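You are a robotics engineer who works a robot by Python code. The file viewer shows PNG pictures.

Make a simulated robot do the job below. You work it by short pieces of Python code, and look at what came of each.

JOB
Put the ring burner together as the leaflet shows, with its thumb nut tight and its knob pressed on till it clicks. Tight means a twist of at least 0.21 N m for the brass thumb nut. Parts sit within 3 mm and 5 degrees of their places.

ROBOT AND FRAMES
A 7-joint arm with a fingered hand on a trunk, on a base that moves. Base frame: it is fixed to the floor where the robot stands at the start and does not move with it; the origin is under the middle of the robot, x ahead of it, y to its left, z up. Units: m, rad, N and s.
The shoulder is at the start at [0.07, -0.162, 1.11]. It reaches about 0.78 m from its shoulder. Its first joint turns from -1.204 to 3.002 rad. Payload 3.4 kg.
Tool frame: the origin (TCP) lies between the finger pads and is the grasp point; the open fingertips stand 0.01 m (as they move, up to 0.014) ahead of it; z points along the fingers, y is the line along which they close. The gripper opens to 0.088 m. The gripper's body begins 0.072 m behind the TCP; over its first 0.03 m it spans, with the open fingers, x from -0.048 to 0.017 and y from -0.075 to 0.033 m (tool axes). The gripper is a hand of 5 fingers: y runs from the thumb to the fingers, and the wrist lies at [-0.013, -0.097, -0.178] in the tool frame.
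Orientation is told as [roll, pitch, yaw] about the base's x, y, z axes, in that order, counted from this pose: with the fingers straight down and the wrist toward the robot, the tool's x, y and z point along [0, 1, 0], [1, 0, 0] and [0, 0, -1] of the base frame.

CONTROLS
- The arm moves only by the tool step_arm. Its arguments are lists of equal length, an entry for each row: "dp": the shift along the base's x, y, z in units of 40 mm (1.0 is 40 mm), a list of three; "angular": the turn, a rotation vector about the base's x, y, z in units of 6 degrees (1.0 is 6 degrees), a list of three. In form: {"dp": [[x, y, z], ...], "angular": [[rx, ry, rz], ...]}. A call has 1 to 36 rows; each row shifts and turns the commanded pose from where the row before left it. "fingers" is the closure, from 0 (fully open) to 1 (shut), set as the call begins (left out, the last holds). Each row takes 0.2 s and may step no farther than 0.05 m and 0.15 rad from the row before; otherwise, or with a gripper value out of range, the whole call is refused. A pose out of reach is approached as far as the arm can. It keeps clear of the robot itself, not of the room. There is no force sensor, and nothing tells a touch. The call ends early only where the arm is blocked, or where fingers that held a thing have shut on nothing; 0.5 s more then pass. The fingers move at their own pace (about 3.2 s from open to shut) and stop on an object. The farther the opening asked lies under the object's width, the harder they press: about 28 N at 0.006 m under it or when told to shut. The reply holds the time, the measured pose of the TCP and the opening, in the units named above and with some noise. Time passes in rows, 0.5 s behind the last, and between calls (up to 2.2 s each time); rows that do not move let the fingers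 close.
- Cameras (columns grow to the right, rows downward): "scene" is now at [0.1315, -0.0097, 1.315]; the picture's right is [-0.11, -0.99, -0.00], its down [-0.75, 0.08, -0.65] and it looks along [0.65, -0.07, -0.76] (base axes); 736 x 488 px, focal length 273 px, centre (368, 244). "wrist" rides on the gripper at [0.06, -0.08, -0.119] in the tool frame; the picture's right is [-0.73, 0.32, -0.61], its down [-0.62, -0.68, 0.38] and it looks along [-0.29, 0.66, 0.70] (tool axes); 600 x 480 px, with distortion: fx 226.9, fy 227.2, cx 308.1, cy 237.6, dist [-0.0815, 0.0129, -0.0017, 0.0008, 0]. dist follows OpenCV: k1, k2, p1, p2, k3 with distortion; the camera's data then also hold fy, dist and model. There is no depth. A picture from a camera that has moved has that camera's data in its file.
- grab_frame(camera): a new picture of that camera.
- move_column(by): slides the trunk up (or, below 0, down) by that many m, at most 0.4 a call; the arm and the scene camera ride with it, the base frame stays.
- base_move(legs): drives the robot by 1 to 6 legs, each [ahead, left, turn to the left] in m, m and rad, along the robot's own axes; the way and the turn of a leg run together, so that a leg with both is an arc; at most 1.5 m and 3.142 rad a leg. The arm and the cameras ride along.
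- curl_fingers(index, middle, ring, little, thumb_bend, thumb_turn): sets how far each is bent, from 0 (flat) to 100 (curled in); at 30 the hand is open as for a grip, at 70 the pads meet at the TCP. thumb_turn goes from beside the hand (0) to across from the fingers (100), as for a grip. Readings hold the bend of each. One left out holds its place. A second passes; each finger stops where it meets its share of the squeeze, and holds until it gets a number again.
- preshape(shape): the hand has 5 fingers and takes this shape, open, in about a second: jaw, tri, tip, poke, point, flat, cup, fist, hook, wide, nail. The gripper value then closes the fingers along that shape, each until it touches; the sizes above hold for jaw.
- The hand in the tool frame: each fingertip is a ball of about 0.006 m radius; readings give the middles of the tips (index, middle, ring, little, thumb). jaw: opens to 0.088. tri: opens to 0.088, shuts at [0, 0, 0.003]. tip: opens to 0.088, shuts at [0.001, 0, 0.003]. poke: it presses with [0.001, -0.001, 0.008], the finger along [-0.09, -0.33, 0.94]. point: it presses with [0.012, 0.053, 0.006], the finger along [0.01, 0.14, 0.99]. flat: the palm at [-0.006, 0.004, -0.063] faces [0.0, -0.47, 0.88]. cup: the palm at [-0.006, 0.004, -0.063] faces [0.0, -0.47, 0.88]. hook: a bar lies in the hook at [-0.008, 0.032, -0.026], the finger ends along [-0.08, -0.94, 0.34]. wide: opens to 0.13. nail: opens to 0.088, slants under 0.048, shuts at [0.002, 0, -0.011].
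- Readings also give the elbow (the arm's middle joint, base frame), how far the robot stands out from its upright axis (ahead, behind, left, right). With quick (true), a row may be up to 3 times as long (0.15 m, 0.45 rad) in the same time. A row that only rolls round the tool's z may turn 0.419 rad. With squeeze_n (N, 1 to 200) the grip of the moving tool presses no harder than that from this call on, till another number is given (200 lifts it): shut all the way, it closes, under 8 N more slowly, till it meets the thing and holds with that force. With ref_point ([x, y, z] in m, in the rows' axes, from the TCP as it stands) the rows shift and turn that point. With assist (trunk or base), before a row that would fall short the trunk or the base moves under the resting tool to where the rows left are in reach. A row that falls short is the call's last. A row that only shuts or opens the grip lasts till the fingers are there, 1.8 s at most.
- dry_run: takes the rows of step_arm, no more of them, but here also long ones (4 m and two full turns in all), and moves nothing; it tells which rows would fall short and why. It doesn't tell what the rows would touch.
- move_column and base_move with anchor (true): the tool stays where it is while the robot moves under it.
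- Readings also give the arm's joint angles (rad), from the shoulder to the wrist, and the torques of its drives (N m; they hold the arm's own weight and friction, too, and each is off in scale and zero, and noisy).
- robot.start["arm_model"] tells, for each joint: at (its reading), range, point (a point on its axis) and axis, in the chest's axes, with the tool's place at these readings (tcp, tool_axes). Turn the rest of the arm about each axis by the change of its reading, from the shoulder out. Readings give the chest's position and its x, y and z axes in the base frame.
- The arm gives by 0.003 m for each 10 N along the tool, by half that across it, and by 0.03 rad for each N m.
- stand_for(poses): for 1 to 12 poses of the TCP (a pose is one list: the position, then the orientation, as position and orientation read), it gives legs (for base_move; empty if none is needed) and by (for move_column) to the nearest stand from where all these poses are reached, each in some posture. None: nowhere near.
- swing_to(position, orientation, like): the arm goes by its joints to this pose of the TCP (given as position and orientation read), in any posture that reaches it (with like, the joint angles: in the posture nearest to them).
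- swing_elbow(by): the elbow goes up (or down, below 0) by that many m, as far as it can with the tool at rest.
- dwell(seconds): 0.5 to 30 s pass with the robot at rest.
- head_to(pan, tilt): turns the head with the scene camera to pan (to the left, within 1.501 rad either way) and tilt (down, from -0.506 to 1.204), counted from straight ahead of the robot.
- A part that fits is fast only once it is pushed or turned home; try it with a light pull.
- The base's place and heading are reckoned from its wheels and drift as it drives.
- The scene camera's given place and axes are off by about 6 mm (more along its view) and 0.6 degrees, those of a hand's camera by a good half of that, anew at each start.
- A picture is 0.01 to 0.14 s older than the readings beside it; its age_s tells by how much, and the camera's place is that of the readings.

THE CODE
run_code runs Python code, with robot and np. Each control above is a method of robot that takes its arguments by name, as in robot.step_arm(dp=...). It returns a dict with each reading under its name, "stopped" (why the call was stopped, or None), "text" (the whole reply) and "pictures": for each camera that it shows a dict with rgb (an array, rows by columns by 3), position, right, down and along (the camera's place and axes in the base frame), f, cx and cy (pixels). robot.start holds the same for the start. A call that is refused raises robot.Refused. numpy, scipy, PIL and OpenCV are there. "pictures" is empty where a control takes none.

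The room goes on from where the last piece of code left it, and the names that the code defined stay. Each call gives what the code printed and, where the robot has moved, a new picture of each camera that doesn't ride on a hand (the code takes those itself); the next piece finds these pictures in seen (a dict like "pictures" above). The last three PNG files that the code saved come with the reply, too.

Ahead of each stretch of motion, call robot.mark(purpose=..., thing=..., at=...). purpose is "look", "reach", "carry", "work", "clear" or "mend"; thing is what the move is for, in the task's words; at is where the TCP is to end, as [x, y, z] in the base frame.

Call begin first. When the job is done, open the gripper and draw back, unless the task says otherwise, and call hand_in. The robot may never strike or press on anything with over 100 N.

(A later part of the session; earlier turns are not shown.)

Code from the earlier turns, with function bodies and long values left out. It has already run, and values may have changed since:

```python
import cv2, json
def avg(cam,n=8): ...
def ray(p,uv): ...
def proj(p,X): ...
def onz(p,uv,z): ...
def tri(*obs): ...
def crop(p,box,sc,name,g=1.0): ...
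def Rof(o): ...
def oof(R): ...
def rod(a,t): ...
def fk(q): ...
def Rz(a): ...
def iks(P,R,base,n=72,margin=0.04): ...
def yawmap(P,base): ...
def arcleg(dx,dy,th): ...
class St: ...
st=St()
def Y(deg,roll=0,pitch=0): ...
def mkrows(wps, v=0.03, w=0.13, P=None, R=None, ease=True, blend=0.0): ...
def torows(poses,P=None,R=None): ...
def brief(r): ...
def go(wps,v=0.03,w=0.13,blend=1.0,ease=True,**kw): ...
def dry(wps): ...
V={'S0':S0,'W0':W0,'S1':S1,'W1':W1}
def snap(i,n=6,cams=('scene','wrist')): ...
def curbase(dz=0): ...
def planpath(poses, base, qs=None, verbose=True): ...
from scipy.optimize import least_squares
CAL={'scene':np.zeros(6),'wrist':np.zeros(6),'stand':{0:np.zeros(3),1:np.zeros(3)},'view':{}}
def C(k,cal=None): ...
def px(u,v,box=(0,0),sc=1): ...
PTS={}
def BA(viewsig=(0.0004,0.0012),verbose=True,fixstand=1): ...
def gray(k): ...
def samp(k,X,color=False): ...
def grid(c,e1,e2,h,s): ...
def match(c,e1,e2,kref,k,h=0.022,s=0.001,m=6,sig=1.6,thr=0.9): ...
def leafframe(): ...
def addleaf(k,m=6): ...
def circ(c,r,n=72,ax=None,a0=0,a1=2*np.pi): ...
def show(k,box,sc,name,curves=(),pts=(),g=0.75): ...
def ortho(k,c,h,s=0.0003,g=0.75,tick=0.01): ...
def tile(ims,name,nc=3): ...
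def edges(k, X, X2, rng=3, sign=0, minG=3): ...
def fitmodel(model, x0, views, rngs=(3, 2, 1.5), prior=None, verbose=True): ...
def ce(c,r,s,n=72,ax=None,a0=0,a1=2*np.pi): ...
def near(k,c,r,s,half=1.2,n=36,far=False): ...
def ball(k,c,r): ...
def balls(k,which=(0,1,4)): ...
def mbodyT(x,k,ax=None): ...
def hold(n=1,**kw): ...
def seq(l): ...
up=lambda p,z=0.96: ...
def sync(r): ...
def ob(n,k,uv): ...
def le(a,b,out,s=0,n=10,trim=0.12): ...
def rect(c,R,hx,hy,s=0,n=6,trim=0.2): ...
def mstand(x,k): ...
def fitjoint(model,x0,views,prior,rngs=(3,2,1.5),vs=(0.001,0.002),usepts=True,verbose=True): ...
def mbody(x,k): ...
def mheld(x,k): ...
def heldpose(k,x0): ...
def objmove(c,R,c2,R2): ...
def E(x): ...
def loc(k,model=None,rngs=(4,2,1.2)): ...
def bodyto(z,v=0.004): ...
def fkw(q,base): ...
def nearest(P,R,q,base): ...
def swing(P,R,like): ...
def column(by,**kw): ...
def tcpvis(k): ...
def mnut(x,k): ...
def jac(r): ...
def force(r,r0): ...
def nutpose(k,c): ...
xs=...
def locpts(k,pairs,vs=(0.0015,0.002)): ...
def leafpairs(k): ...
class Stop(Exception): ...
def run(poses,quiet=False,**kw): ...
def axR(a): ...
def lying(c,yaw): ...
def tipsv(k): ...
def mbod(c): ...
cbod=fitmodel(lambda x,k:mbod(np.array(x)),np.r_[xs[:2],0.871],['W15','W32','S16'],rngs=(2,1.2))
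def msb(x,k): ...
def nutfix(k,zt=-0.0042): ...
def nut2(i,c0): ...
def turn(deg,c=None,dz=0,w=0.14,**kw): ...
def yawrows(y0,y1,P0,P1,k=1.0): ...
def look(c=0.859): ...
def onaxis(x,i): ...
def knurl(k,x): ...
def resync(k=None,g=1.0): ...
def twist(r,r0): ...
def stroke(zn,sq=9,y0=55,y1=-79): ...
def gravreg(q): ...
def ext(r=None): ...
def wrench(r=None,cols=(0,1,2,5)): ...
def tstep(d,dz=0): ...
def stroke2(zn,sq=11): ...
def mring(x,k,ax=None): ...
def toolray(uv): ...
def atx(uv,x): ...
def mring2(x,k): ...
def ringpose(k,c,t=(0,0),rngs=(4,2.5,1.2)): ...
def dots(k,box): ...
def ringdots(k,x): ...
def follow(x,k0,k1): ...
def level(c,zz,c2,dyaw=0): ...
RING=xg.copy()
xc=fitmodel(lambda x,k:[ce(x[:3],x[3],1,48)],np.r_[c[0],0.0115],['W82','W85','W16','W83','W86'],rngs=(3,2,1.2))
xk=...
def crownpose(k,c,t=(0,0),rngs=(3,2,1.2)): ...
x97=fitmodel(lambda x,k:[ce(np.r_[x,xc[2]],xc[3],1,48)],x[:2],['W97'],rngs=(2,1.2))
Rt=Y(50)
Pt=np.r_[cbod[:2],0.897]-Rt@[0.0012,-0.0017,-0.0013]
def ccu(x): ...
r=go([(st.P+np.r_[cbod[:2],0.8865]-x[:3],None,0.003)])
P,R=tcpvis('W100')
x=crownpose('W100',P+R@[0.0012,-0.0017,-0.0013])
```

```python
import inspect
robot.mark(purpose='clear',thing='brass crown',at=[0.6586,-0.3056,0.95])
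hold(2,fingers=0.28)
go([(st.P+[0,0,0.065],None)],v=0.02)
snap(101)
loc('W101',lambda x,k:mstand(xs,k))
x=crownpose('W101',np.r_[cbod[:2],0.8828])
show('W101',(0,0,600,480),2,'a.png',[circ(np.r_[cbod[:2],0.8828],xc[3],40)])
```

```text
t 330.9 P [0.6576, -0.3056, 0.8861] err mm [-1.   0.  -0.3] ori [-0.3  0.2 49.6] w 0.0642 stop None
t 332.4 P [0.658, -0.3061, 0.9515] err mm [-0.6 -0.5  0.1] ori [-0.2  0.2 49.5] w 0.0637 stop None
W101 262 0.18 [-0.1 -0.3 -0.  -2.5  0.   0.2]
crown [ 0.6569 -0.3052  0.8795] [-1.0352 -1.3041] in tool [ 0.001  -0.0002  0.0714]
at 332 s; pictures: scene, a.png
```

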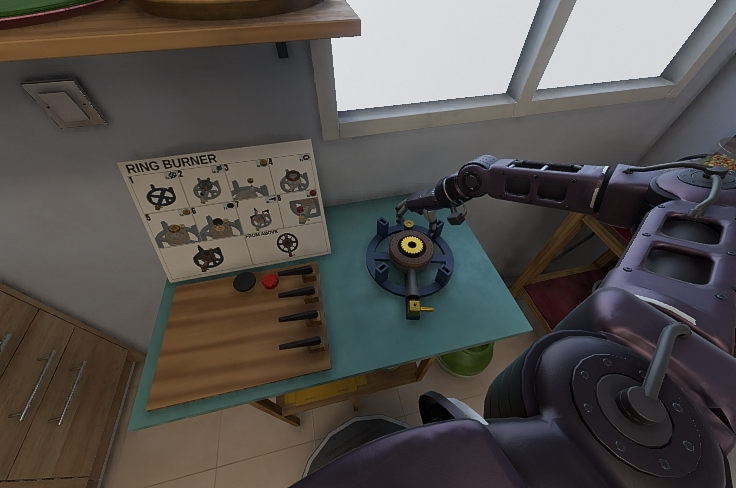

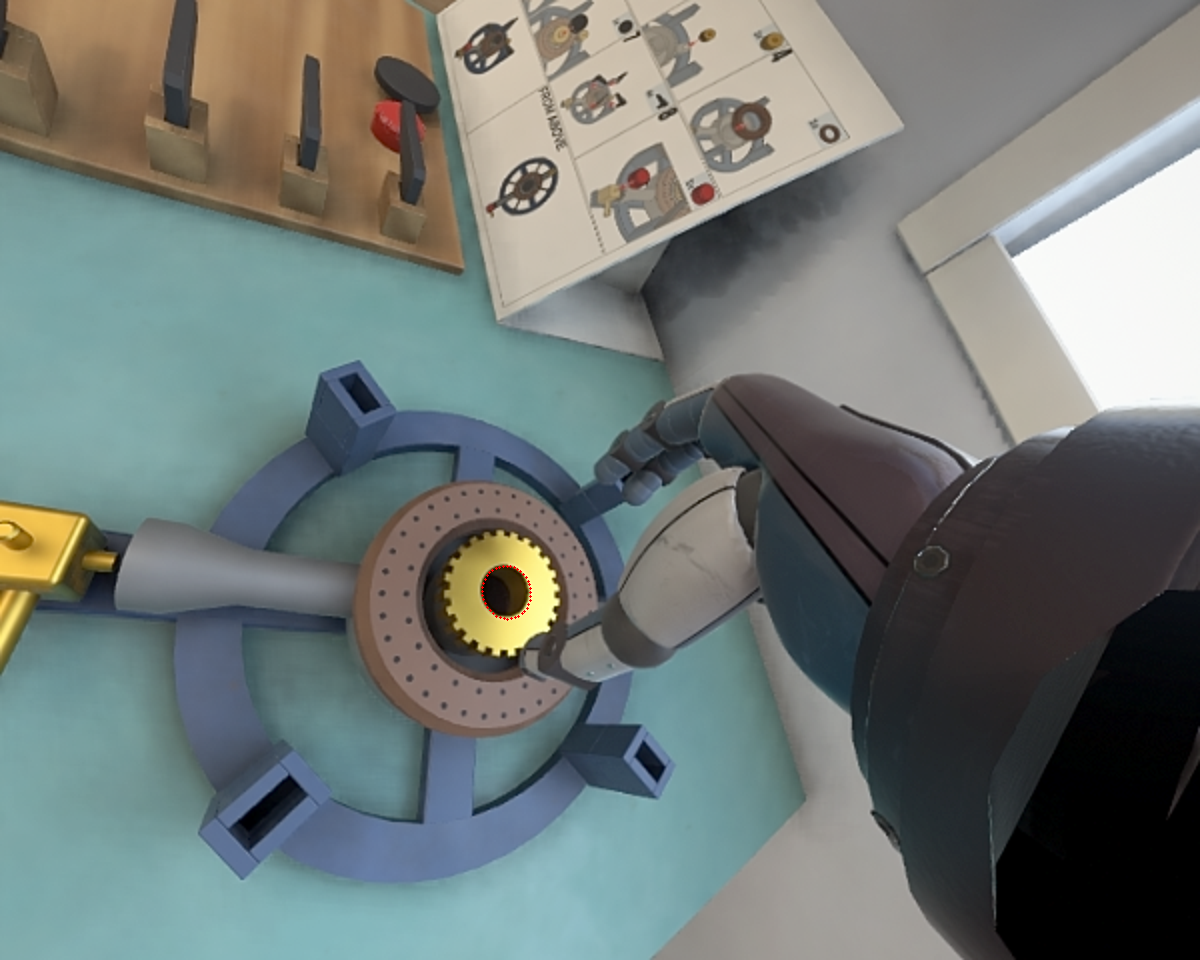

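```python
loc('S101',lambda x,k:mstand(xs,k))
def m(x,k): return [ce(x[:3],x[3],1,60)]
x=fitmodel(m,np.r_[cbod[:2],0.8828,xc[3]],['W101','S101'],rngs=(2,1.5,1.2));print(x)
print(sorted([k for k in V if k[0]=='W'],key=lambda s:int(s[1:]) if s[1:].isdigit() else 999))
ims=[]
for k in ['W8','W16','W21','W23','W28','W82','W85','W96']:
    ims.append(show(k,(0,0,600,480),1,None)); print(k,np.round(C(k)['position'],3),V[k]['stand'])
tile(ims[:4],'a.png',2);tile(ims[4:],'b.png',2)
show('S101',(200,200,480,370),5,'c.png',[circ(x[:3],x[3],20)])
```

```text
S101 239 0.19 [ 0.  -0.2  0.1 -0.4 -0.7  0.5]
{'W101': (60, 0.02), 'S101': (60, 0.21)}
[ 0.6547 -0.3057  0.884   0.0117]
['W0', 'W1', 'W2', 'W3', 'W4', 'W5', 'W6', 'W7', 'W8', 'W9', 'W10', 'W11', 'W12', 'W13', 'W14', 'W15', 'W16', 'W17', 'W18', 'W19', 'W20', 'W21', 'W22', 'W23', 'W24', 'W25', 'W26', 'W27', 'W28', 'W29', 'W30', 'W31', 'W32', 'W33', 'W34', 'W35', 'W36', 'W37', 'W38', 'W39', 'W40', 'W41', 'W42', 'W43', 'W44', 'W45', 'W46', 'W47', 'W48', 'W49', 'W50', 'W51', 'W52', 'W53', 'W54', 'W55', 'W56', 'W57', 'W58', 'W59', 'W60', 'W61', 'W62', 'W63', 'W64', 'W65', 'W66', 'W67', 'W68', 'W69', 'W70', 'W71', 'W72', 'W73', 'W74', 'W75', 'W76', 'W77', 'W78', 'W79', 'W80', 'W81', 'W82', 'W83', 'W84', 'W85', 'W86', 'W87', 'W88', 'W89', 'W90', 'W91', 'W92', 'W93', 'W94', 'W95', 'W96', 'W97', 'W98', 'W99', 'W100', 'W101']
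W8 [ 0.591 -0.086  1.109] 2
W16 [ 0.618 -0.099  1.014] 2
W21 [ 0.618 -0.1    0.968] 2
W23 [ 0.581 -0.144  0.996] 2
W28 [ 0.495 -0.128  0.87 ] 2
W82 [0.455 0.079 1.048] 2
W85 [0.41  0.044 0.984] 2
W96 [0.352 0.064 0.995] 2
at 332 s; pictures: a.png, b.png, c.png
```

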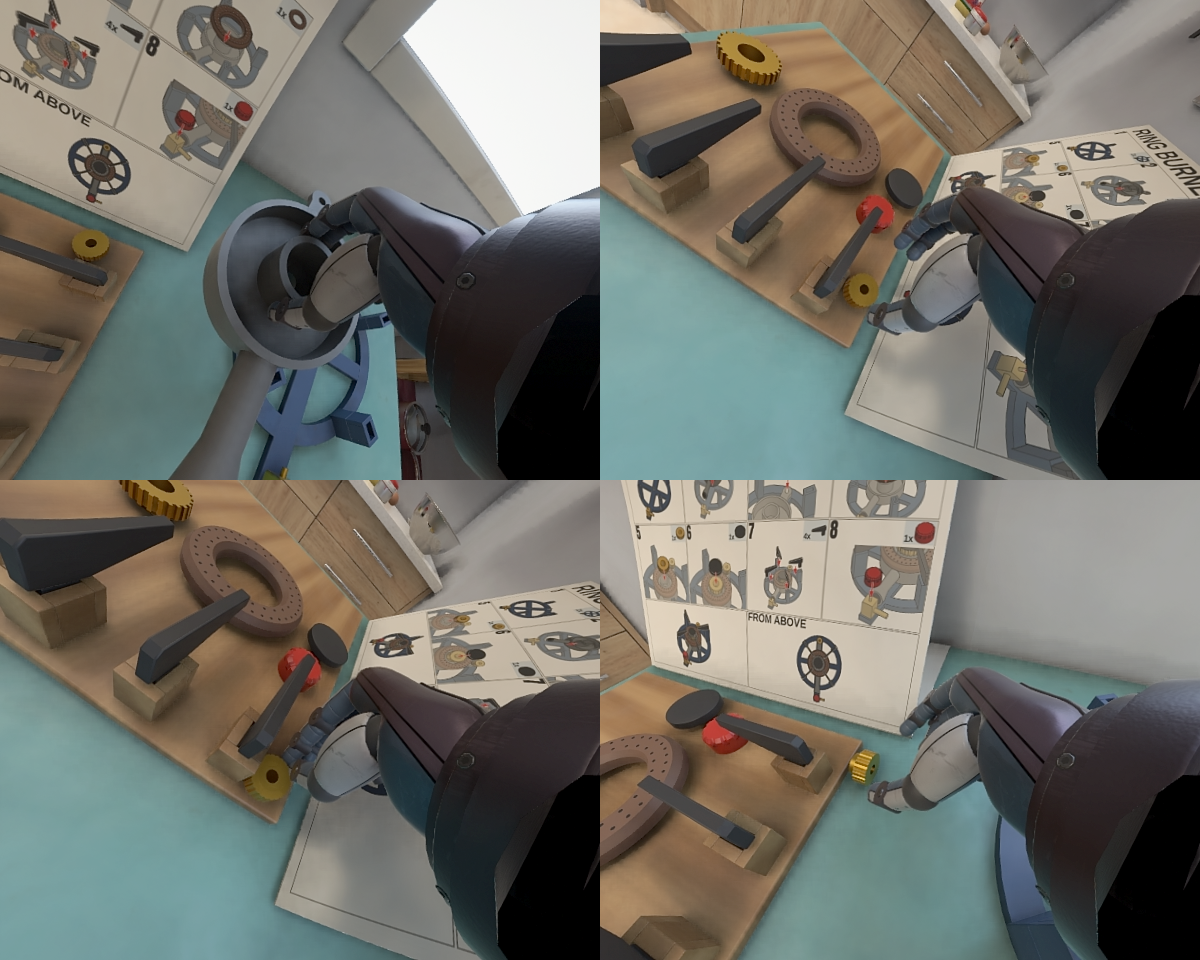

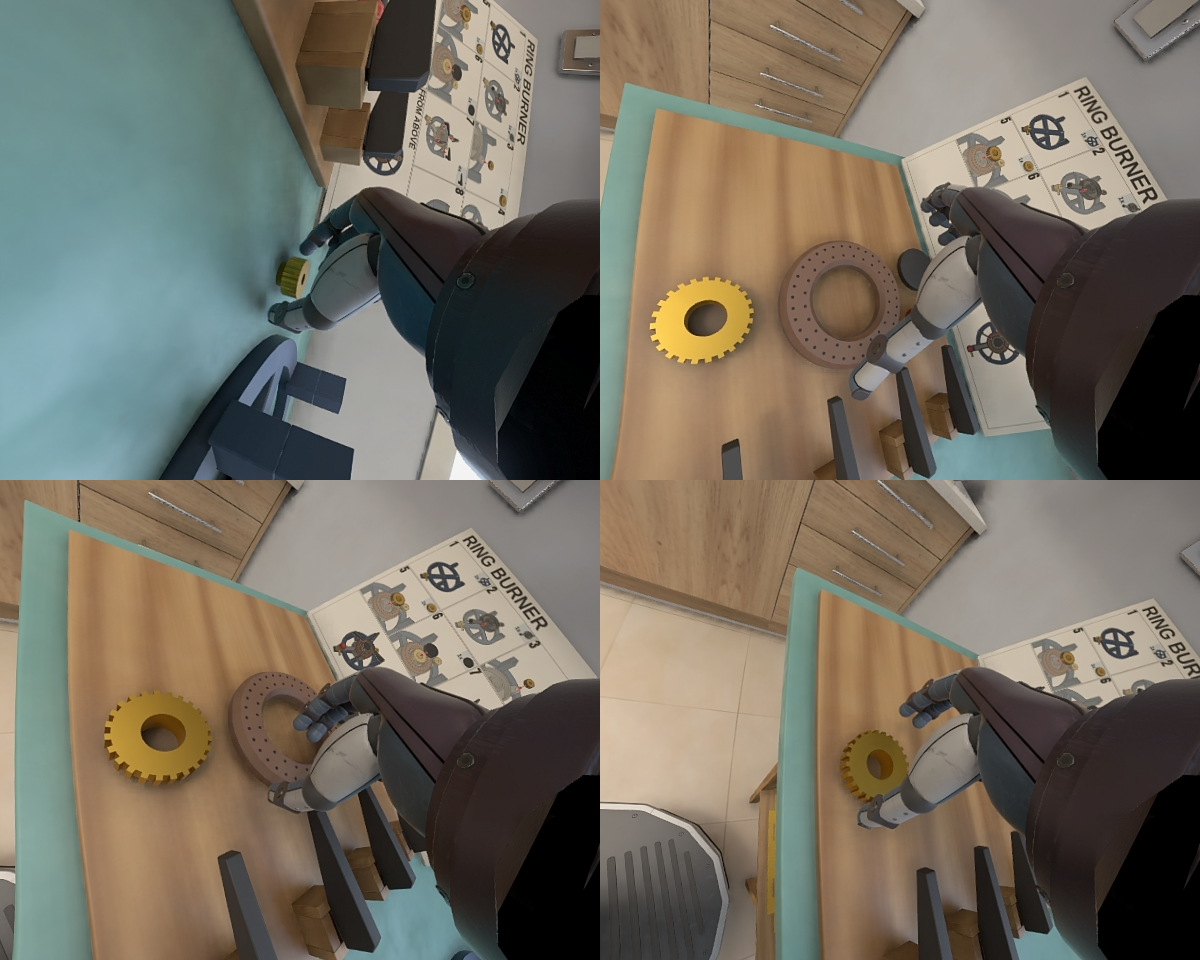

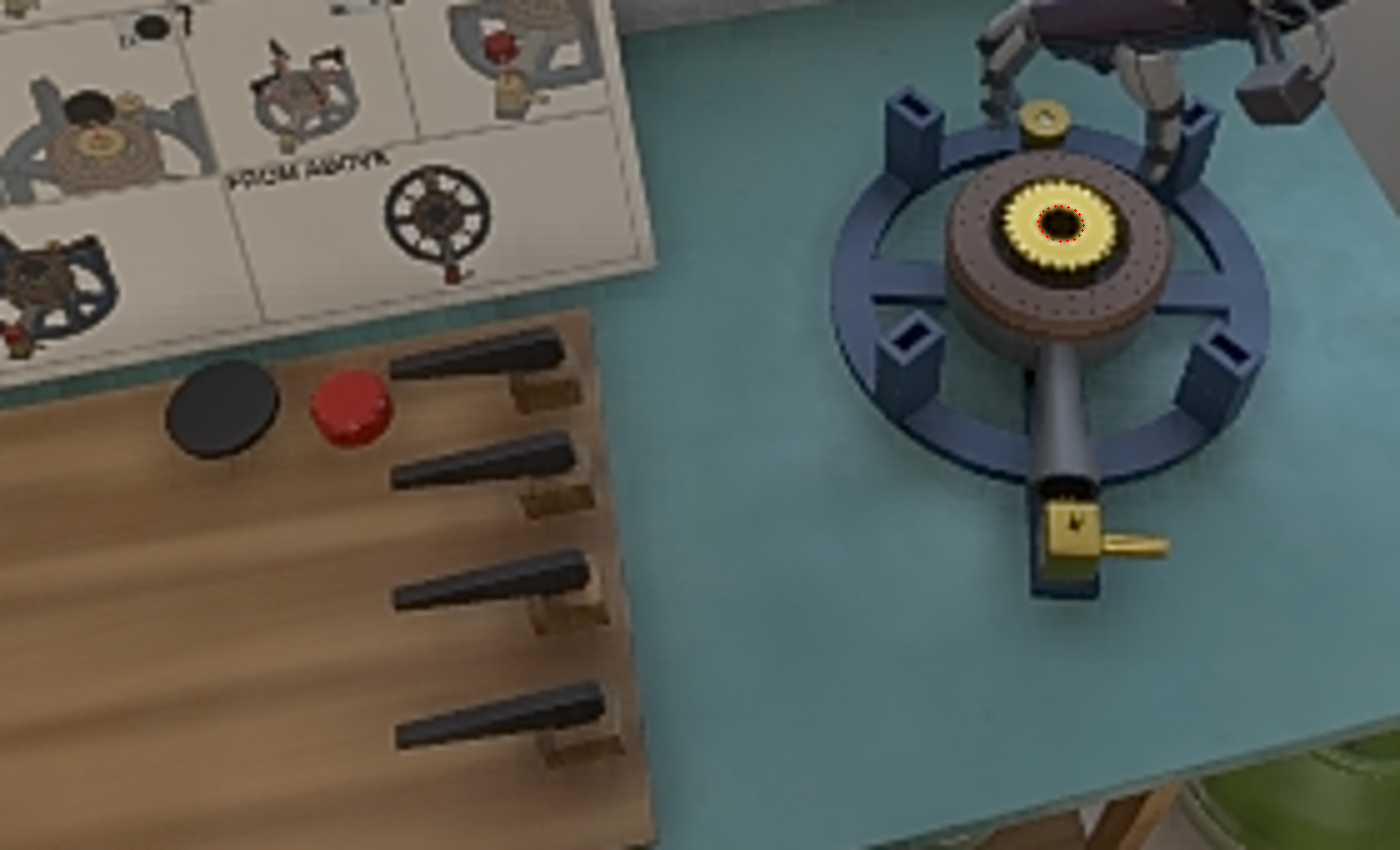

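```python
print(xk, list(CAL.keys()), [k for k in CAL.get('view',{})])
kn=np.array([0.636,0.064,0.85])
ims=[]
for k in V:
    try: c=C(k)
    except Exception: continue
    d=kn-c['position']
    if d@c['along']<0.3*np.linalg.norm(d): continue
    u=proj(c,[kn])[0]
    H,W=V[k]['rgb'].shape[:2]
    if k[0]=='W' and 20<u[0]<W-20 and 20<u[1]<H-20 and np.linalg.norm(d)<0.31:
        im=show(k,(int(u[0])-35,int(u[1])-35,int(u[0])+35,int(u[1])+35),3,None);cv2.putText(im,k,(2,16),0,0.6,(255,255,0),1);ims.append(im)
print(len(ims));tile(ims[:42],'a.png',7)
```

```text
[0.6502 0.1284 0.8428 0.0269 0.0078] ['scene', 'wrist', 'stand', 'view'] ['S0', 'S1', 'W0', 'W1', 'W2', 'W3', 'S8', 'W4', 'W7', 'W8', 'W9', 'S9', 'W5', 'W6', 'W10', 'S10', 'W11', 'W12', 'W13', 'W14', 'W15', 'S16', 'W16', 'W21', 'W22', 'W23', 'W24', 'W25', 'W26', 'W29', 'W28', 'W30', 'W31', 'W32', 'S32', 'W33', 'S33', 'W34', 'S34', 'W35', 'S35', 'W36', 'S36', 'W37', 'S37', 'W38', 'S38', 'W39', 'S39', 'W40', 'S40', 'W41', 'S41', 'W42', 'S42', 'W43', 'S43', 'W44', 'S44', 'W45', 'S45', 'W46', 'S46', 'W47', 'S47', 'W48', 'S48', 'W49', 'S49', 'W50', 'S50', 'W51', 'W52', 'S52', 'W53', 'S53', 'W54', 'W55', 'S55', 'W56', 'S56', 'W57', 'S57', 'W58', 'S58', 'W59', 'S59', 'W60', 'S60', 'W61', 'S61', 'W62', 'S62', 'W63', 'S63', 'W64', 'W65', 'S65', 'W66', 'S66', 'W67', 'W68', 'S68', 'W69', 'S69', 'W70', 'W71', 'S71', 'W72', 'S72', 'W73', 'S73', 'W74', 'S74', 'W75', 'S75', 'W76', 'S76', 'W77', 'S77', 'W78', 'S78', 'W79', 'S79', 'W80', 'S80', 'W81', 'W82', 'W83', 'W84', 'W85', 'W86', 'W87', 'W88', 'W90', 'W91', 'W92', 'W93', 'W94', 'W95', 'W96', 'W97', 'W98', 'W99', 'W100', 'W101', 'S101']
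26
at 332 s; pictures: a.png
```

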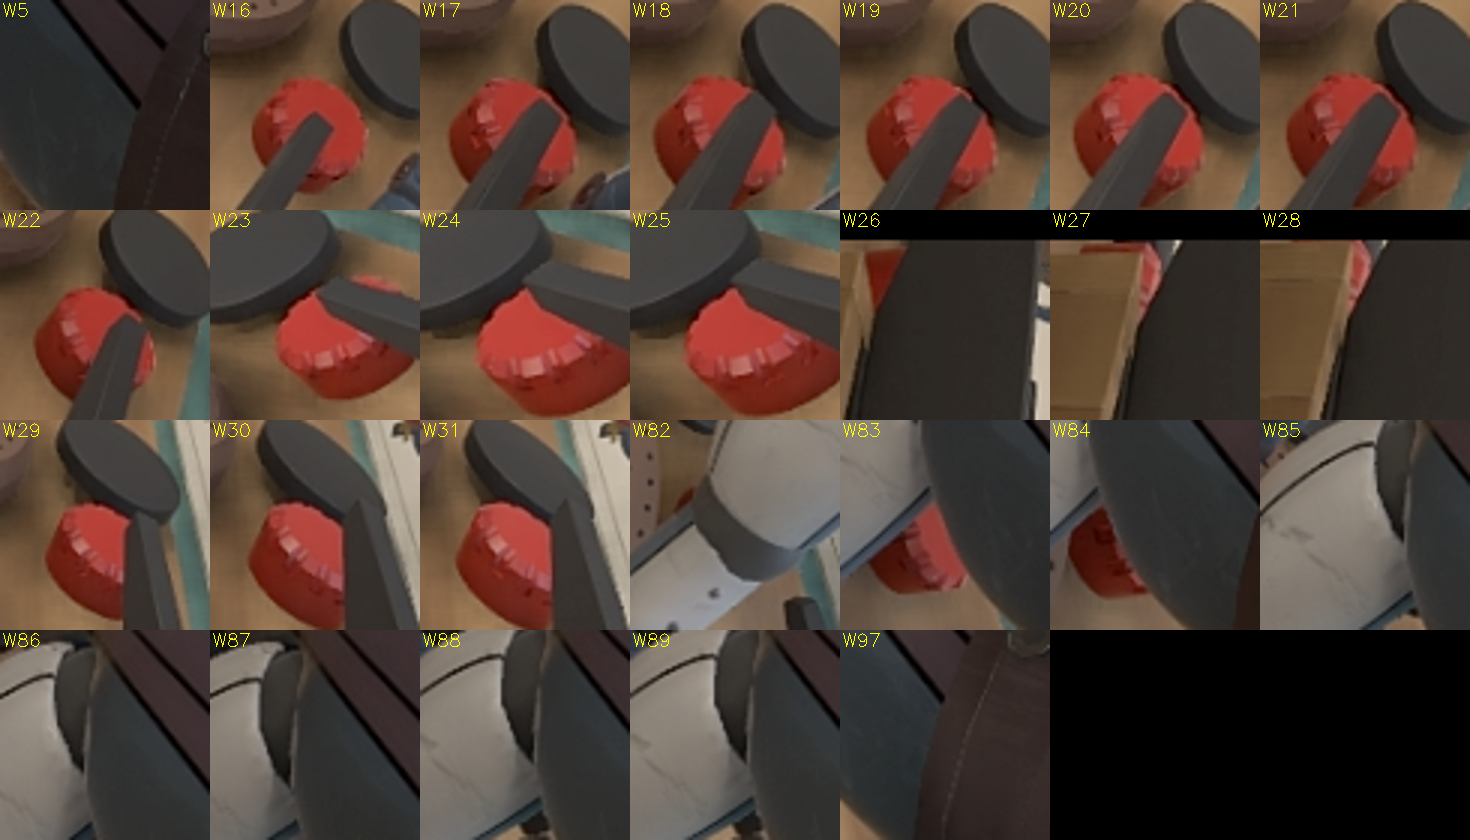

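```python
from scipy.spatial import ConvexHull
def redpts(k,c,rad=45):
    p=C(k);u=proj(p,[c])[0];im=V[k]['rgb'].astype(np.float32)
    x0,y0=max(0,int(u[0])-rad),max(0,int(u[1])-rad);sub=im[y0:y0+2*rad,x0:x0+2*rad]
    sub=cv2.resize(sub,None,fx=4,fy=4,interpolation=cv2.INTER_CUBIC)
    red=(sub[...,0]/(sub[...,1]+3))
    m=(red>1.9).astype(np.uint8)
    m=cv2.morphologyEx(m,cv2.MORPH_OPEN,np.ones((5,5)))
    n,lab,stt,cen=cv2.connectedComponentsWithStats(m)
    keep=[i for i in range(1,n) if stt[i,4]>200 and np.linalg.norm(cen[i]/4+[x0,y0]-u)<rad*0.6]
    yy,xx=np.nonzero(np.isin(lab,keep));P=np.c_[xx,yy]
    h=ConvexHull(P);return (P[h.vertices]+0.5)/4-0.5+[x0,y0]
def knobpts(x,R=np.eye(3)):
    c=np.array([x[0],x[1],x[2]])
    return np.vstack([circ(c,x[3]-0.003,40,R),circ(c-0.003*R[:,2],x[3],40,R),circ(c-x[4]*R[:,2],x[3],40,R)])
def hulld(U,P):
    h=ConvexHull(U);return (P@h.equations[:,:2].T+h.equations[:,2]).max(1)
ks=['W16','W21','W22','W24','W30','W101','S101','S8','S33']
RP={k:redpts(k,kn) for k in ks};Cs={k:C(k) for k in ks}
f=lambda x:np.concatenate([hulld(proj(Cs[k],knobpts(x)),RP[k]) for k in ks])
xn=least_squares(f,[0.636,0.064,0.848,0.018,0.02],loss='cauchy',f_scale=0.3,x_scale=0.001).x;print(xn,np.median(np.abs(f(xn))))
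ims=[]
for k in ks:
    u=proj(Cs[k],[kn])[0].astype(int);ims.append(show(k,(u[0]-40,u[1]-40,u[0]+40,u[1]+40),5,None,[knobpts(xn)]))
tile(ims,'a.png',3)
LP=np.array(list(PTS.values()));c0=LP.mean(0);nl=np.linalg.svd(LP-c0)[2][2];nl*=-np.sign(nl[0]);print(c0,nl,np.std((LP-c0)@nl))
# hand hull points (tool frame) with opening 0.07
HP=np.array([[0.011,0.048,0.005],[-0.015,0.048,0.005],[0.02,0.060,-0.025],[-0.018,0.060,-0.025],[0.02,0.055,-0.05],[-0.048,0.045,-0.035],[-0.048,0.035,-0.019],[-0.048,0.0,-0.019],[-0.048,0.04,-0.07],[0,-0.05,0.012],[0.01,-0.055,-0.02],[-0.01,-0.055,-0.02]])
for yaw in (20,30,40,50,60,75,90):
    R=Y(yaw);P=np.r_[xk[:2],0.8418];W=P+HP@R.T
    th=P+R@[0,-0.042,0]
    print(yaw,'leaflet',round(((W-c0)@nl).min(),4),'thumb centre to knob side',round(np.linalg.norm(th[:2]-xn[:2])-xn[3],4))
```

```text
[0.6405 0.0659 0.8483 0.0189 0.0207] 0.1974520037686318
[0.7301 0.092  0.9433] [-0.5224 -0.0654  0.8502] 0.05008154395314079
20 leaflet -0.0776 thumb centre to knob side 0.0377
30 leaflet -0.0776 thumb centre to knob side 0.0304
40 leaflet -0.0767 thumb centre to knob side 0.0231
50 leaflet -0.0751 thumb centre to knob side 0.016
60 leaflet -0.0728 thumb centre to knob side 0.0095
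75 leaflet -0.068 thumb centre to knob side 0.003
90 leaflet -0.0622 thumb centre to knob side 0.0037
at 332 s; pictures: a.png
```

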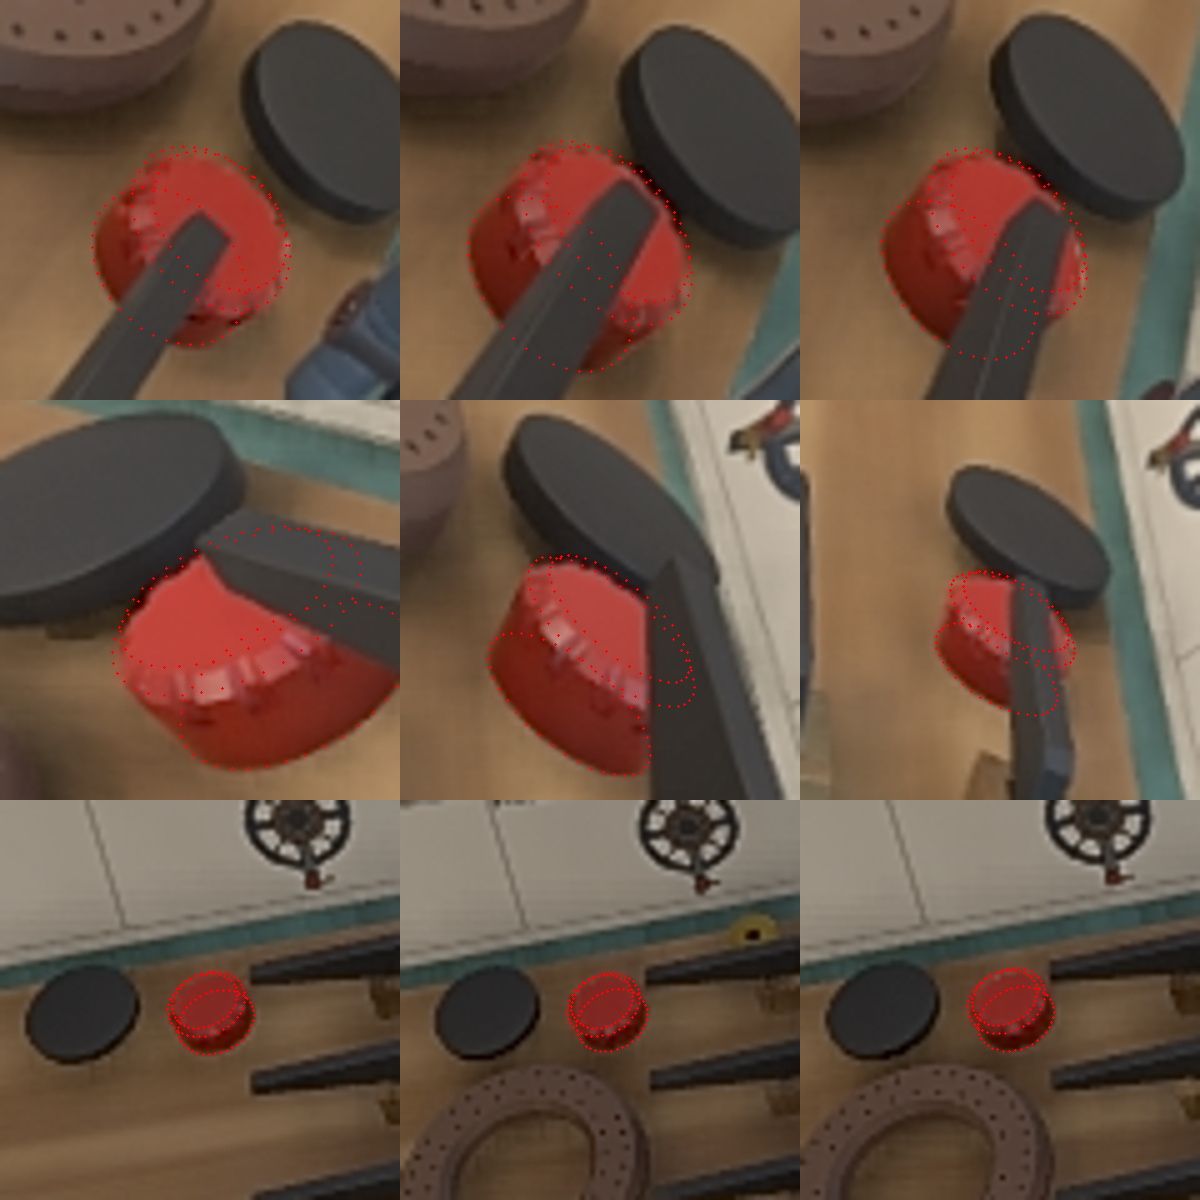

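```python
rng=np.random.default_rng(0);best=None
for _ in range(300):
    a,b,c=LP[rng.choice(len(LP),3,replace=False)];n=np.cross(b-a,c-a);n/=np.linalg.norm(n)+1e-12
    i=np.abs((LP-a)@n)<0.0015
    if best is None or i.sum()>best.sum(): best=i
c0=LP[best].mean(0);nl=np.linalg.svd(LP[best]-c0)[2][2];nl*=-np.sign(nl[0]);print(best.sum(),len(LP),c0,nl)
for yaw in (10,20,30,40,45,50,60,75,90):
    R=Y(yaw);P=np.r_[xk[:2],0.8418];W=P+HP@R.T
    th=P+R@[0,-0.042,0]
    print(yaw,'leaflet',round(((W-c0)@nl).min(),4),((W-c0)@nl).argmin(),'thumb centre to knob side',round(np.linalg.norm(th[:2]-xn[:2])-xn[3],4))
for yaw in (35,45):
    Pk=np.r_[xk[:2],0.8418]
    pp=planpath(seq([(st.P,50),(Pk+[-0.01,0,0.11],yaw),(Pk,yaw),(Pk+[-0.01,0,0.1],yaw),(np.r_[cbod[:2],0.94],50),(np.r_[cbod[:2],0.89],50)]),curbase(0),np.array(st.r['joint angles']) if 'joint angles' in st.r else None)
    print(yaw,pp[1])
dry([(Pk+[-0.01,0,0.11],Y(42)),(Pk,None)])
print(st.r.keys())
```

```text
34 47 [0.7913 0.138  0.9805] [-0.8655 -0.0393  0.4994]
10 leaflet 0.0078 1 thumb centre to knob side 0.0447
20 leaflet 0.0071 1 thumb centre to knob side 0.0377
30 leaflet 0.0078 1 thumb centre to knob side 0.0304
40 leaflet 0.0098 1 thumb centre to knob side 0.0231
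45 leaflet 0.0112 1 thumb centre to knob side 0.0195
50 leaflet 0.0116 6 thumb centre to knob side 0.016
60 leaflet 0.0113 6 thumb centre to knob side 0.0095
75 leaflet 0.0139 6 thumb centre to knob side 0.003
90 leaflet 0.0198 6 thumb centre to knob side 0.0037
35 0.53
45 0.57
every row is in reach
fingertips at the last pose, as now bent (base frame): [[0.673, 0.158, 0.837], [0.684, 0.147, 0.838], [0.659, 0.109, 0.888], [0.665, 0.1, 0.893], [0.621, 0.102, 0.838]]
dict_keys(['stopped', 'text', 'clock', 'position', 'orientation', 'grip_width', 'shape', 'bend', 'fingertips', 'joint angles', 'joint torques', 'elbow', "joints allow a turn about the tool's z of", 'trunk travel left (down, up)', 'robot x, y, heading', 'stands out', 'chest position', 'chest axes', 'head pan, tilt', 'pictures'])
at 332 s; pictures: scene
```

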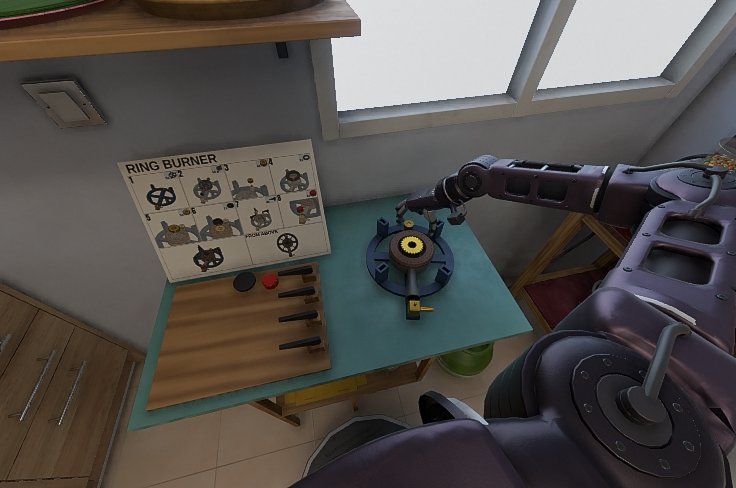

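```python
robot.mark(purpose='reach',thing='black cap',at=[0.6502,0.1284,0.842])
go([(np.array([0.645,0.115,0.945]),Y(45),0.042),(np.array([0.6495,0.1284,0.90]),None,0.025),(np.array([0.6502,0.1284,0.872]),None,0.018)],fingers=0.23)
snap(102);locpts('W102',leafpairs('W102'));print(tcpvis('W102')[0],st.P)
def kcu(x,R=np.eye(3)): return [circ(x[:3],xk[3],40,R),circ(x[:3]-xk[4]*R[:,2],xk[3],40,R)]
show('W102',(150,150,450,400),4,'a.png',kcu(xk)+balls('W102'))
show('S102',(190,200,350,330),6,'b.png',kcu(xk)+balls('S102'))
```

```text
t 336.2 P [0.6501, 0.1296, 0.8723] err mm [-0.1  1.2  0.3] ori [-0.1 -0.1 44.9] w 0.068 stop None
W102 11 [0.2 0.4 0.3 0.4 0.2 0.8] 0.05
[0.6505 0.1293 0.8715] [0.6502 0.1284 0.872 ]
at 336 s; pictures: scene, a.png, b.png
```

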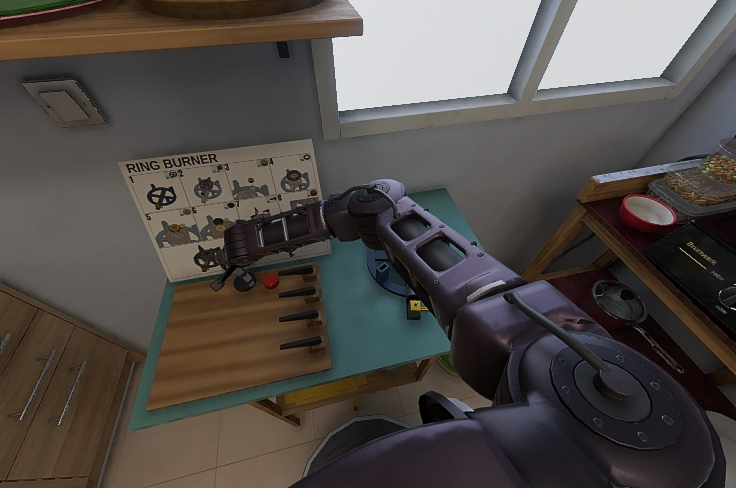

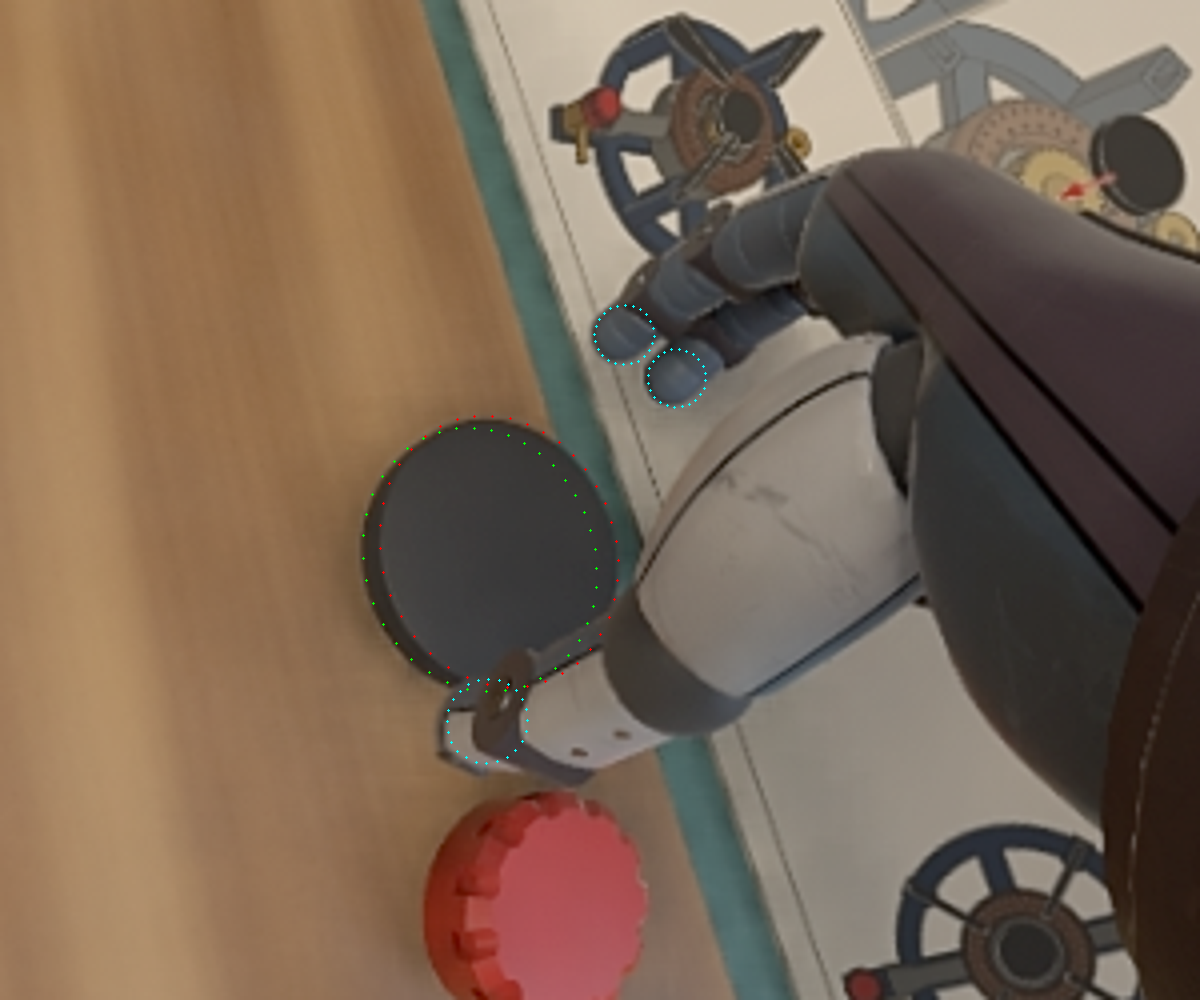

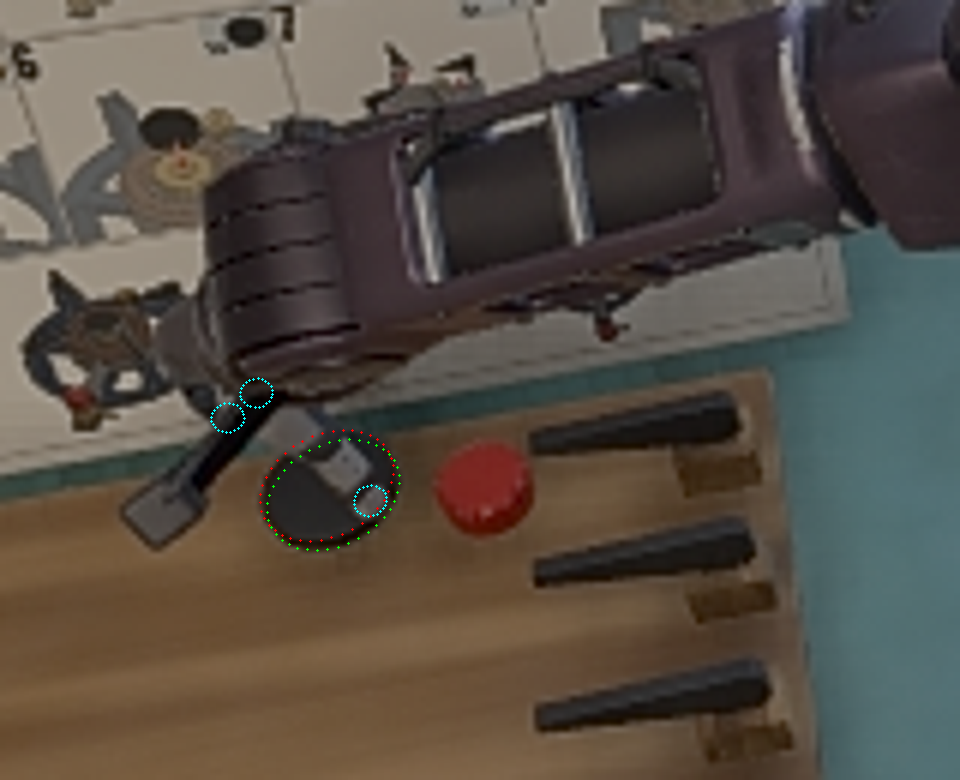

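```python
resync('W102')
Pk=np.r_[xk[:2],0.842]+Y(45)@[0.0002,0.001,0]
go([(Pk,None)],v=0.012)
print(wrench())
hold(4,fingers=1,squeeze_n=9)
print(st.r['fingertips'],wrench())
snap(103);locpts('W103',leafpairs('W103'));print(tcpvis('W103')[0],st.P)
show('W103',(170,170,420,400),5,'a.png',kcu(xk)+balls('W103'))
```

```text
t 337.5 P [0.6495, 0.129, 0.8424] err mm [-1.3 -0.2  0.4] ori [-0.1 -0.1 44.9] w 0.068 stop None
[ 0.19  0.46 -0.85  0.04]
t 339.6 P [0.6492, 0.1291, 0.8428] err mm [-1.6 -0.1  0.8] ori [-0.1 -0.2 44.9] w 0.0471 stop None
[[0.0073, 0.0304, 0.0046], [-0.0081, 0.0306, 0.0034], [-0.0215, -0.0056, -0.0522], [-0.0297, -0.0066, -0.0569], [-0.0001, -0.0304, 0.0024]] [ 0.36  0.33 -0.01  0.  ]
W103 9 [ 0.7 -0.2 -0.8  0.4  0.7  0.1] 0.04
[0.6506 0.1287 0.8416] [0.6508 0.1292 0.842 ]
at 340 s; pictures: scene, a.png
```

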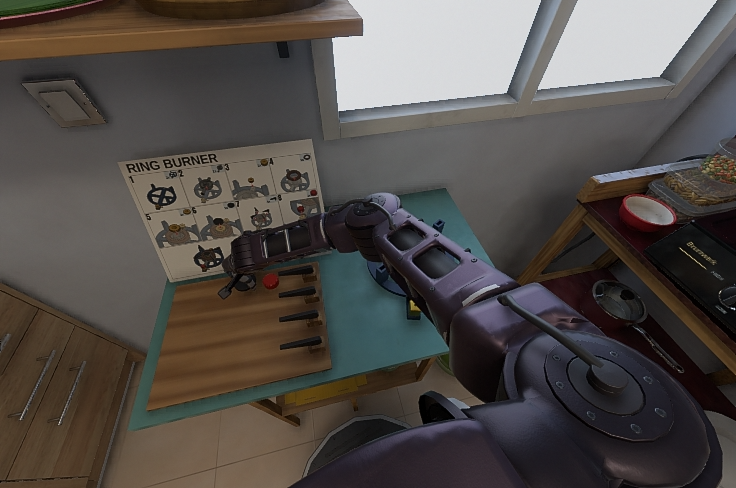

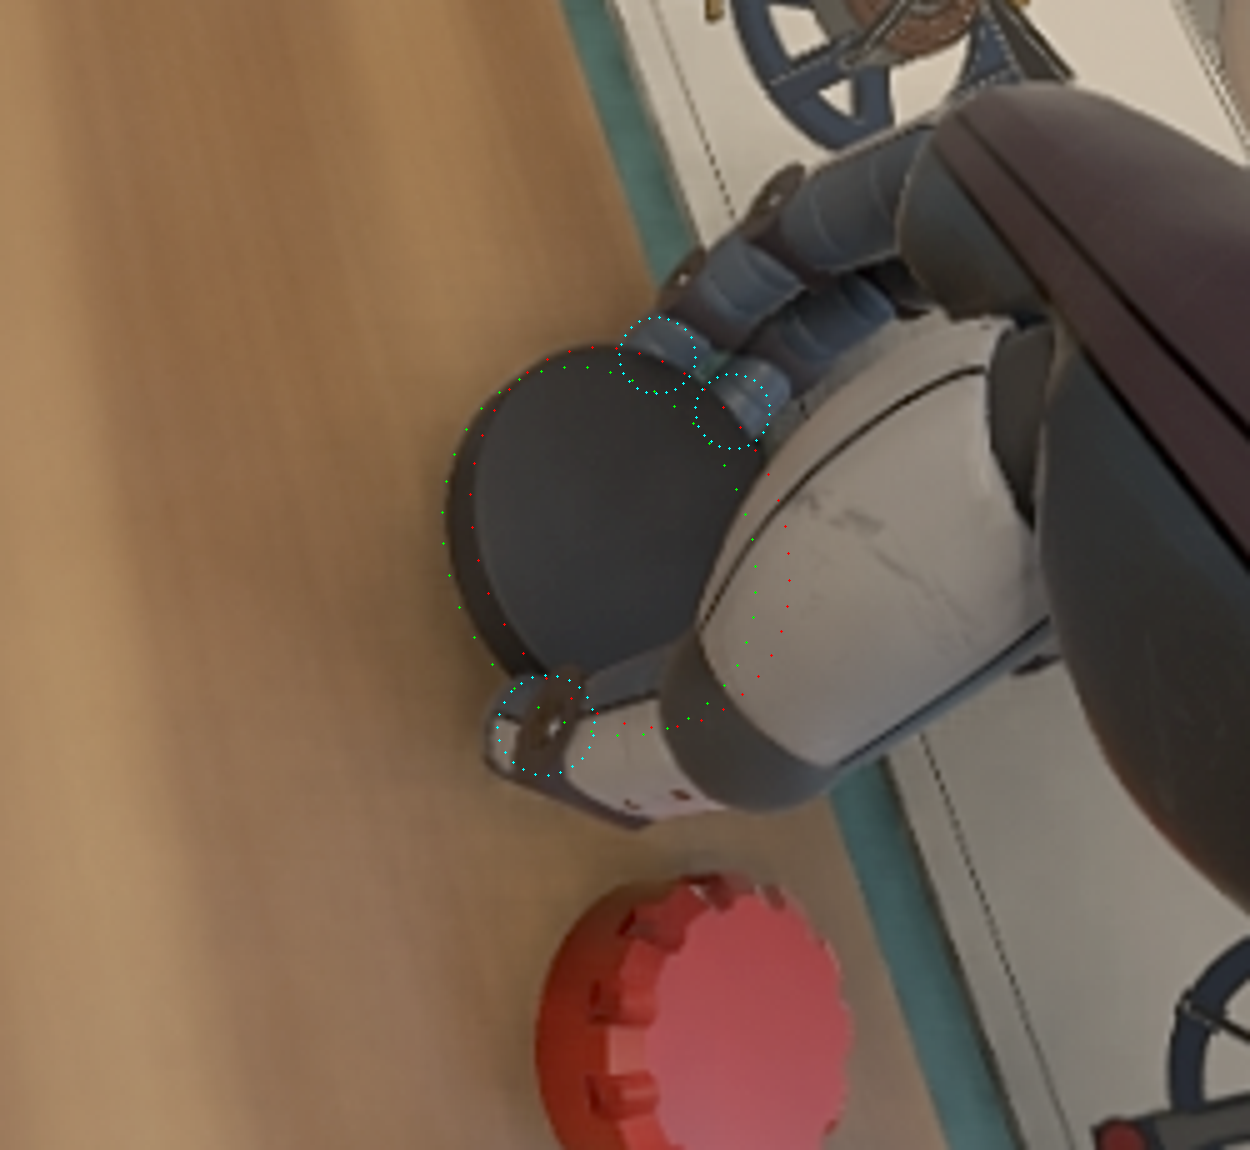

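```python
robot.mark(purpose='carry',thing='black cap',at=[0.6565,-0.3058,0.891])
go([(st.P+[0,0,0.025],None,0.012),(np.array([0.648,0.12,0.935]),None,0.025),(np.array([0.656,-0.29,0.95]),Y(48),0.036),(np.array([0.6565,-0.3058,0.925]),None,0.015)])
snap(104);loc('W104');print(tcpvis('W104')[0],st.P)
def cappose(k,c,t=(0,0),rngs=(3,2,1.2),prior=(0.01,0.01,0.0005,0.02,0.02)):
    d=C(k)['position']-c;a=np.arctan2(d[1],d[0])
    def m(x,k):
        R=E([x[3],x[4],0]);return [ce(x[:3],xk[3],0,40,R,a-2.3,a+0.6),ce(x[:3]-xk[4]*R[:,2],xk[3],0,24,R,a-1.2,a+0.6)]
    x=fitmodel(m,np.r_[c,t],[k],rngs=rngs,prior=prior);P,R=tcpvis(k);print('cap',x[:3],np.degrees(x[3:]),'in tool',R.T@(x[:3]-P));return x
x3=cappose('W103',xk[:3]);P,R=tcpvis('W103');it=R.T@(x3[:3]-P)
P,R=tcpvis('W104');x4=cappose('W104',P+R@it)
cc=np.r_[cbod[:2],0.8828]
show('W104',(170,170,420,400),5,'a.png',kcu(x4,E([x4[3],x4[4],0]))+[circ(cc,0.028,48),circ(cc,xc[3],24)])
```

```text
t 344.4 P [0.6545, -0.3082, 0.9244] err mm [-2.  -2.4 -0.6] ori [-0.1  0.  47.4] w 0.0471 stop None
W104 242 0.17 [ 0.7 -0.9  0.  -1.4 -0.5  0.9]
[ 0.655  -0.3075  0.9247] [ 0.6565 -0.3058  0.925 ]
{'W103': (58, 0.03)}
cap [0.6509 0.129  0.8426] [-0.1302  0.3906] in tool [-0.      0.0004 -0.0009]
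{'W104': (53, 0.2)}
cap [ 0.6548 -0.3074  0.9262] [-1.1164  0.2577] in tool [ 0.0002 -0.0001 -0.0015]
at 344 s; pictures: scene, a.png
```

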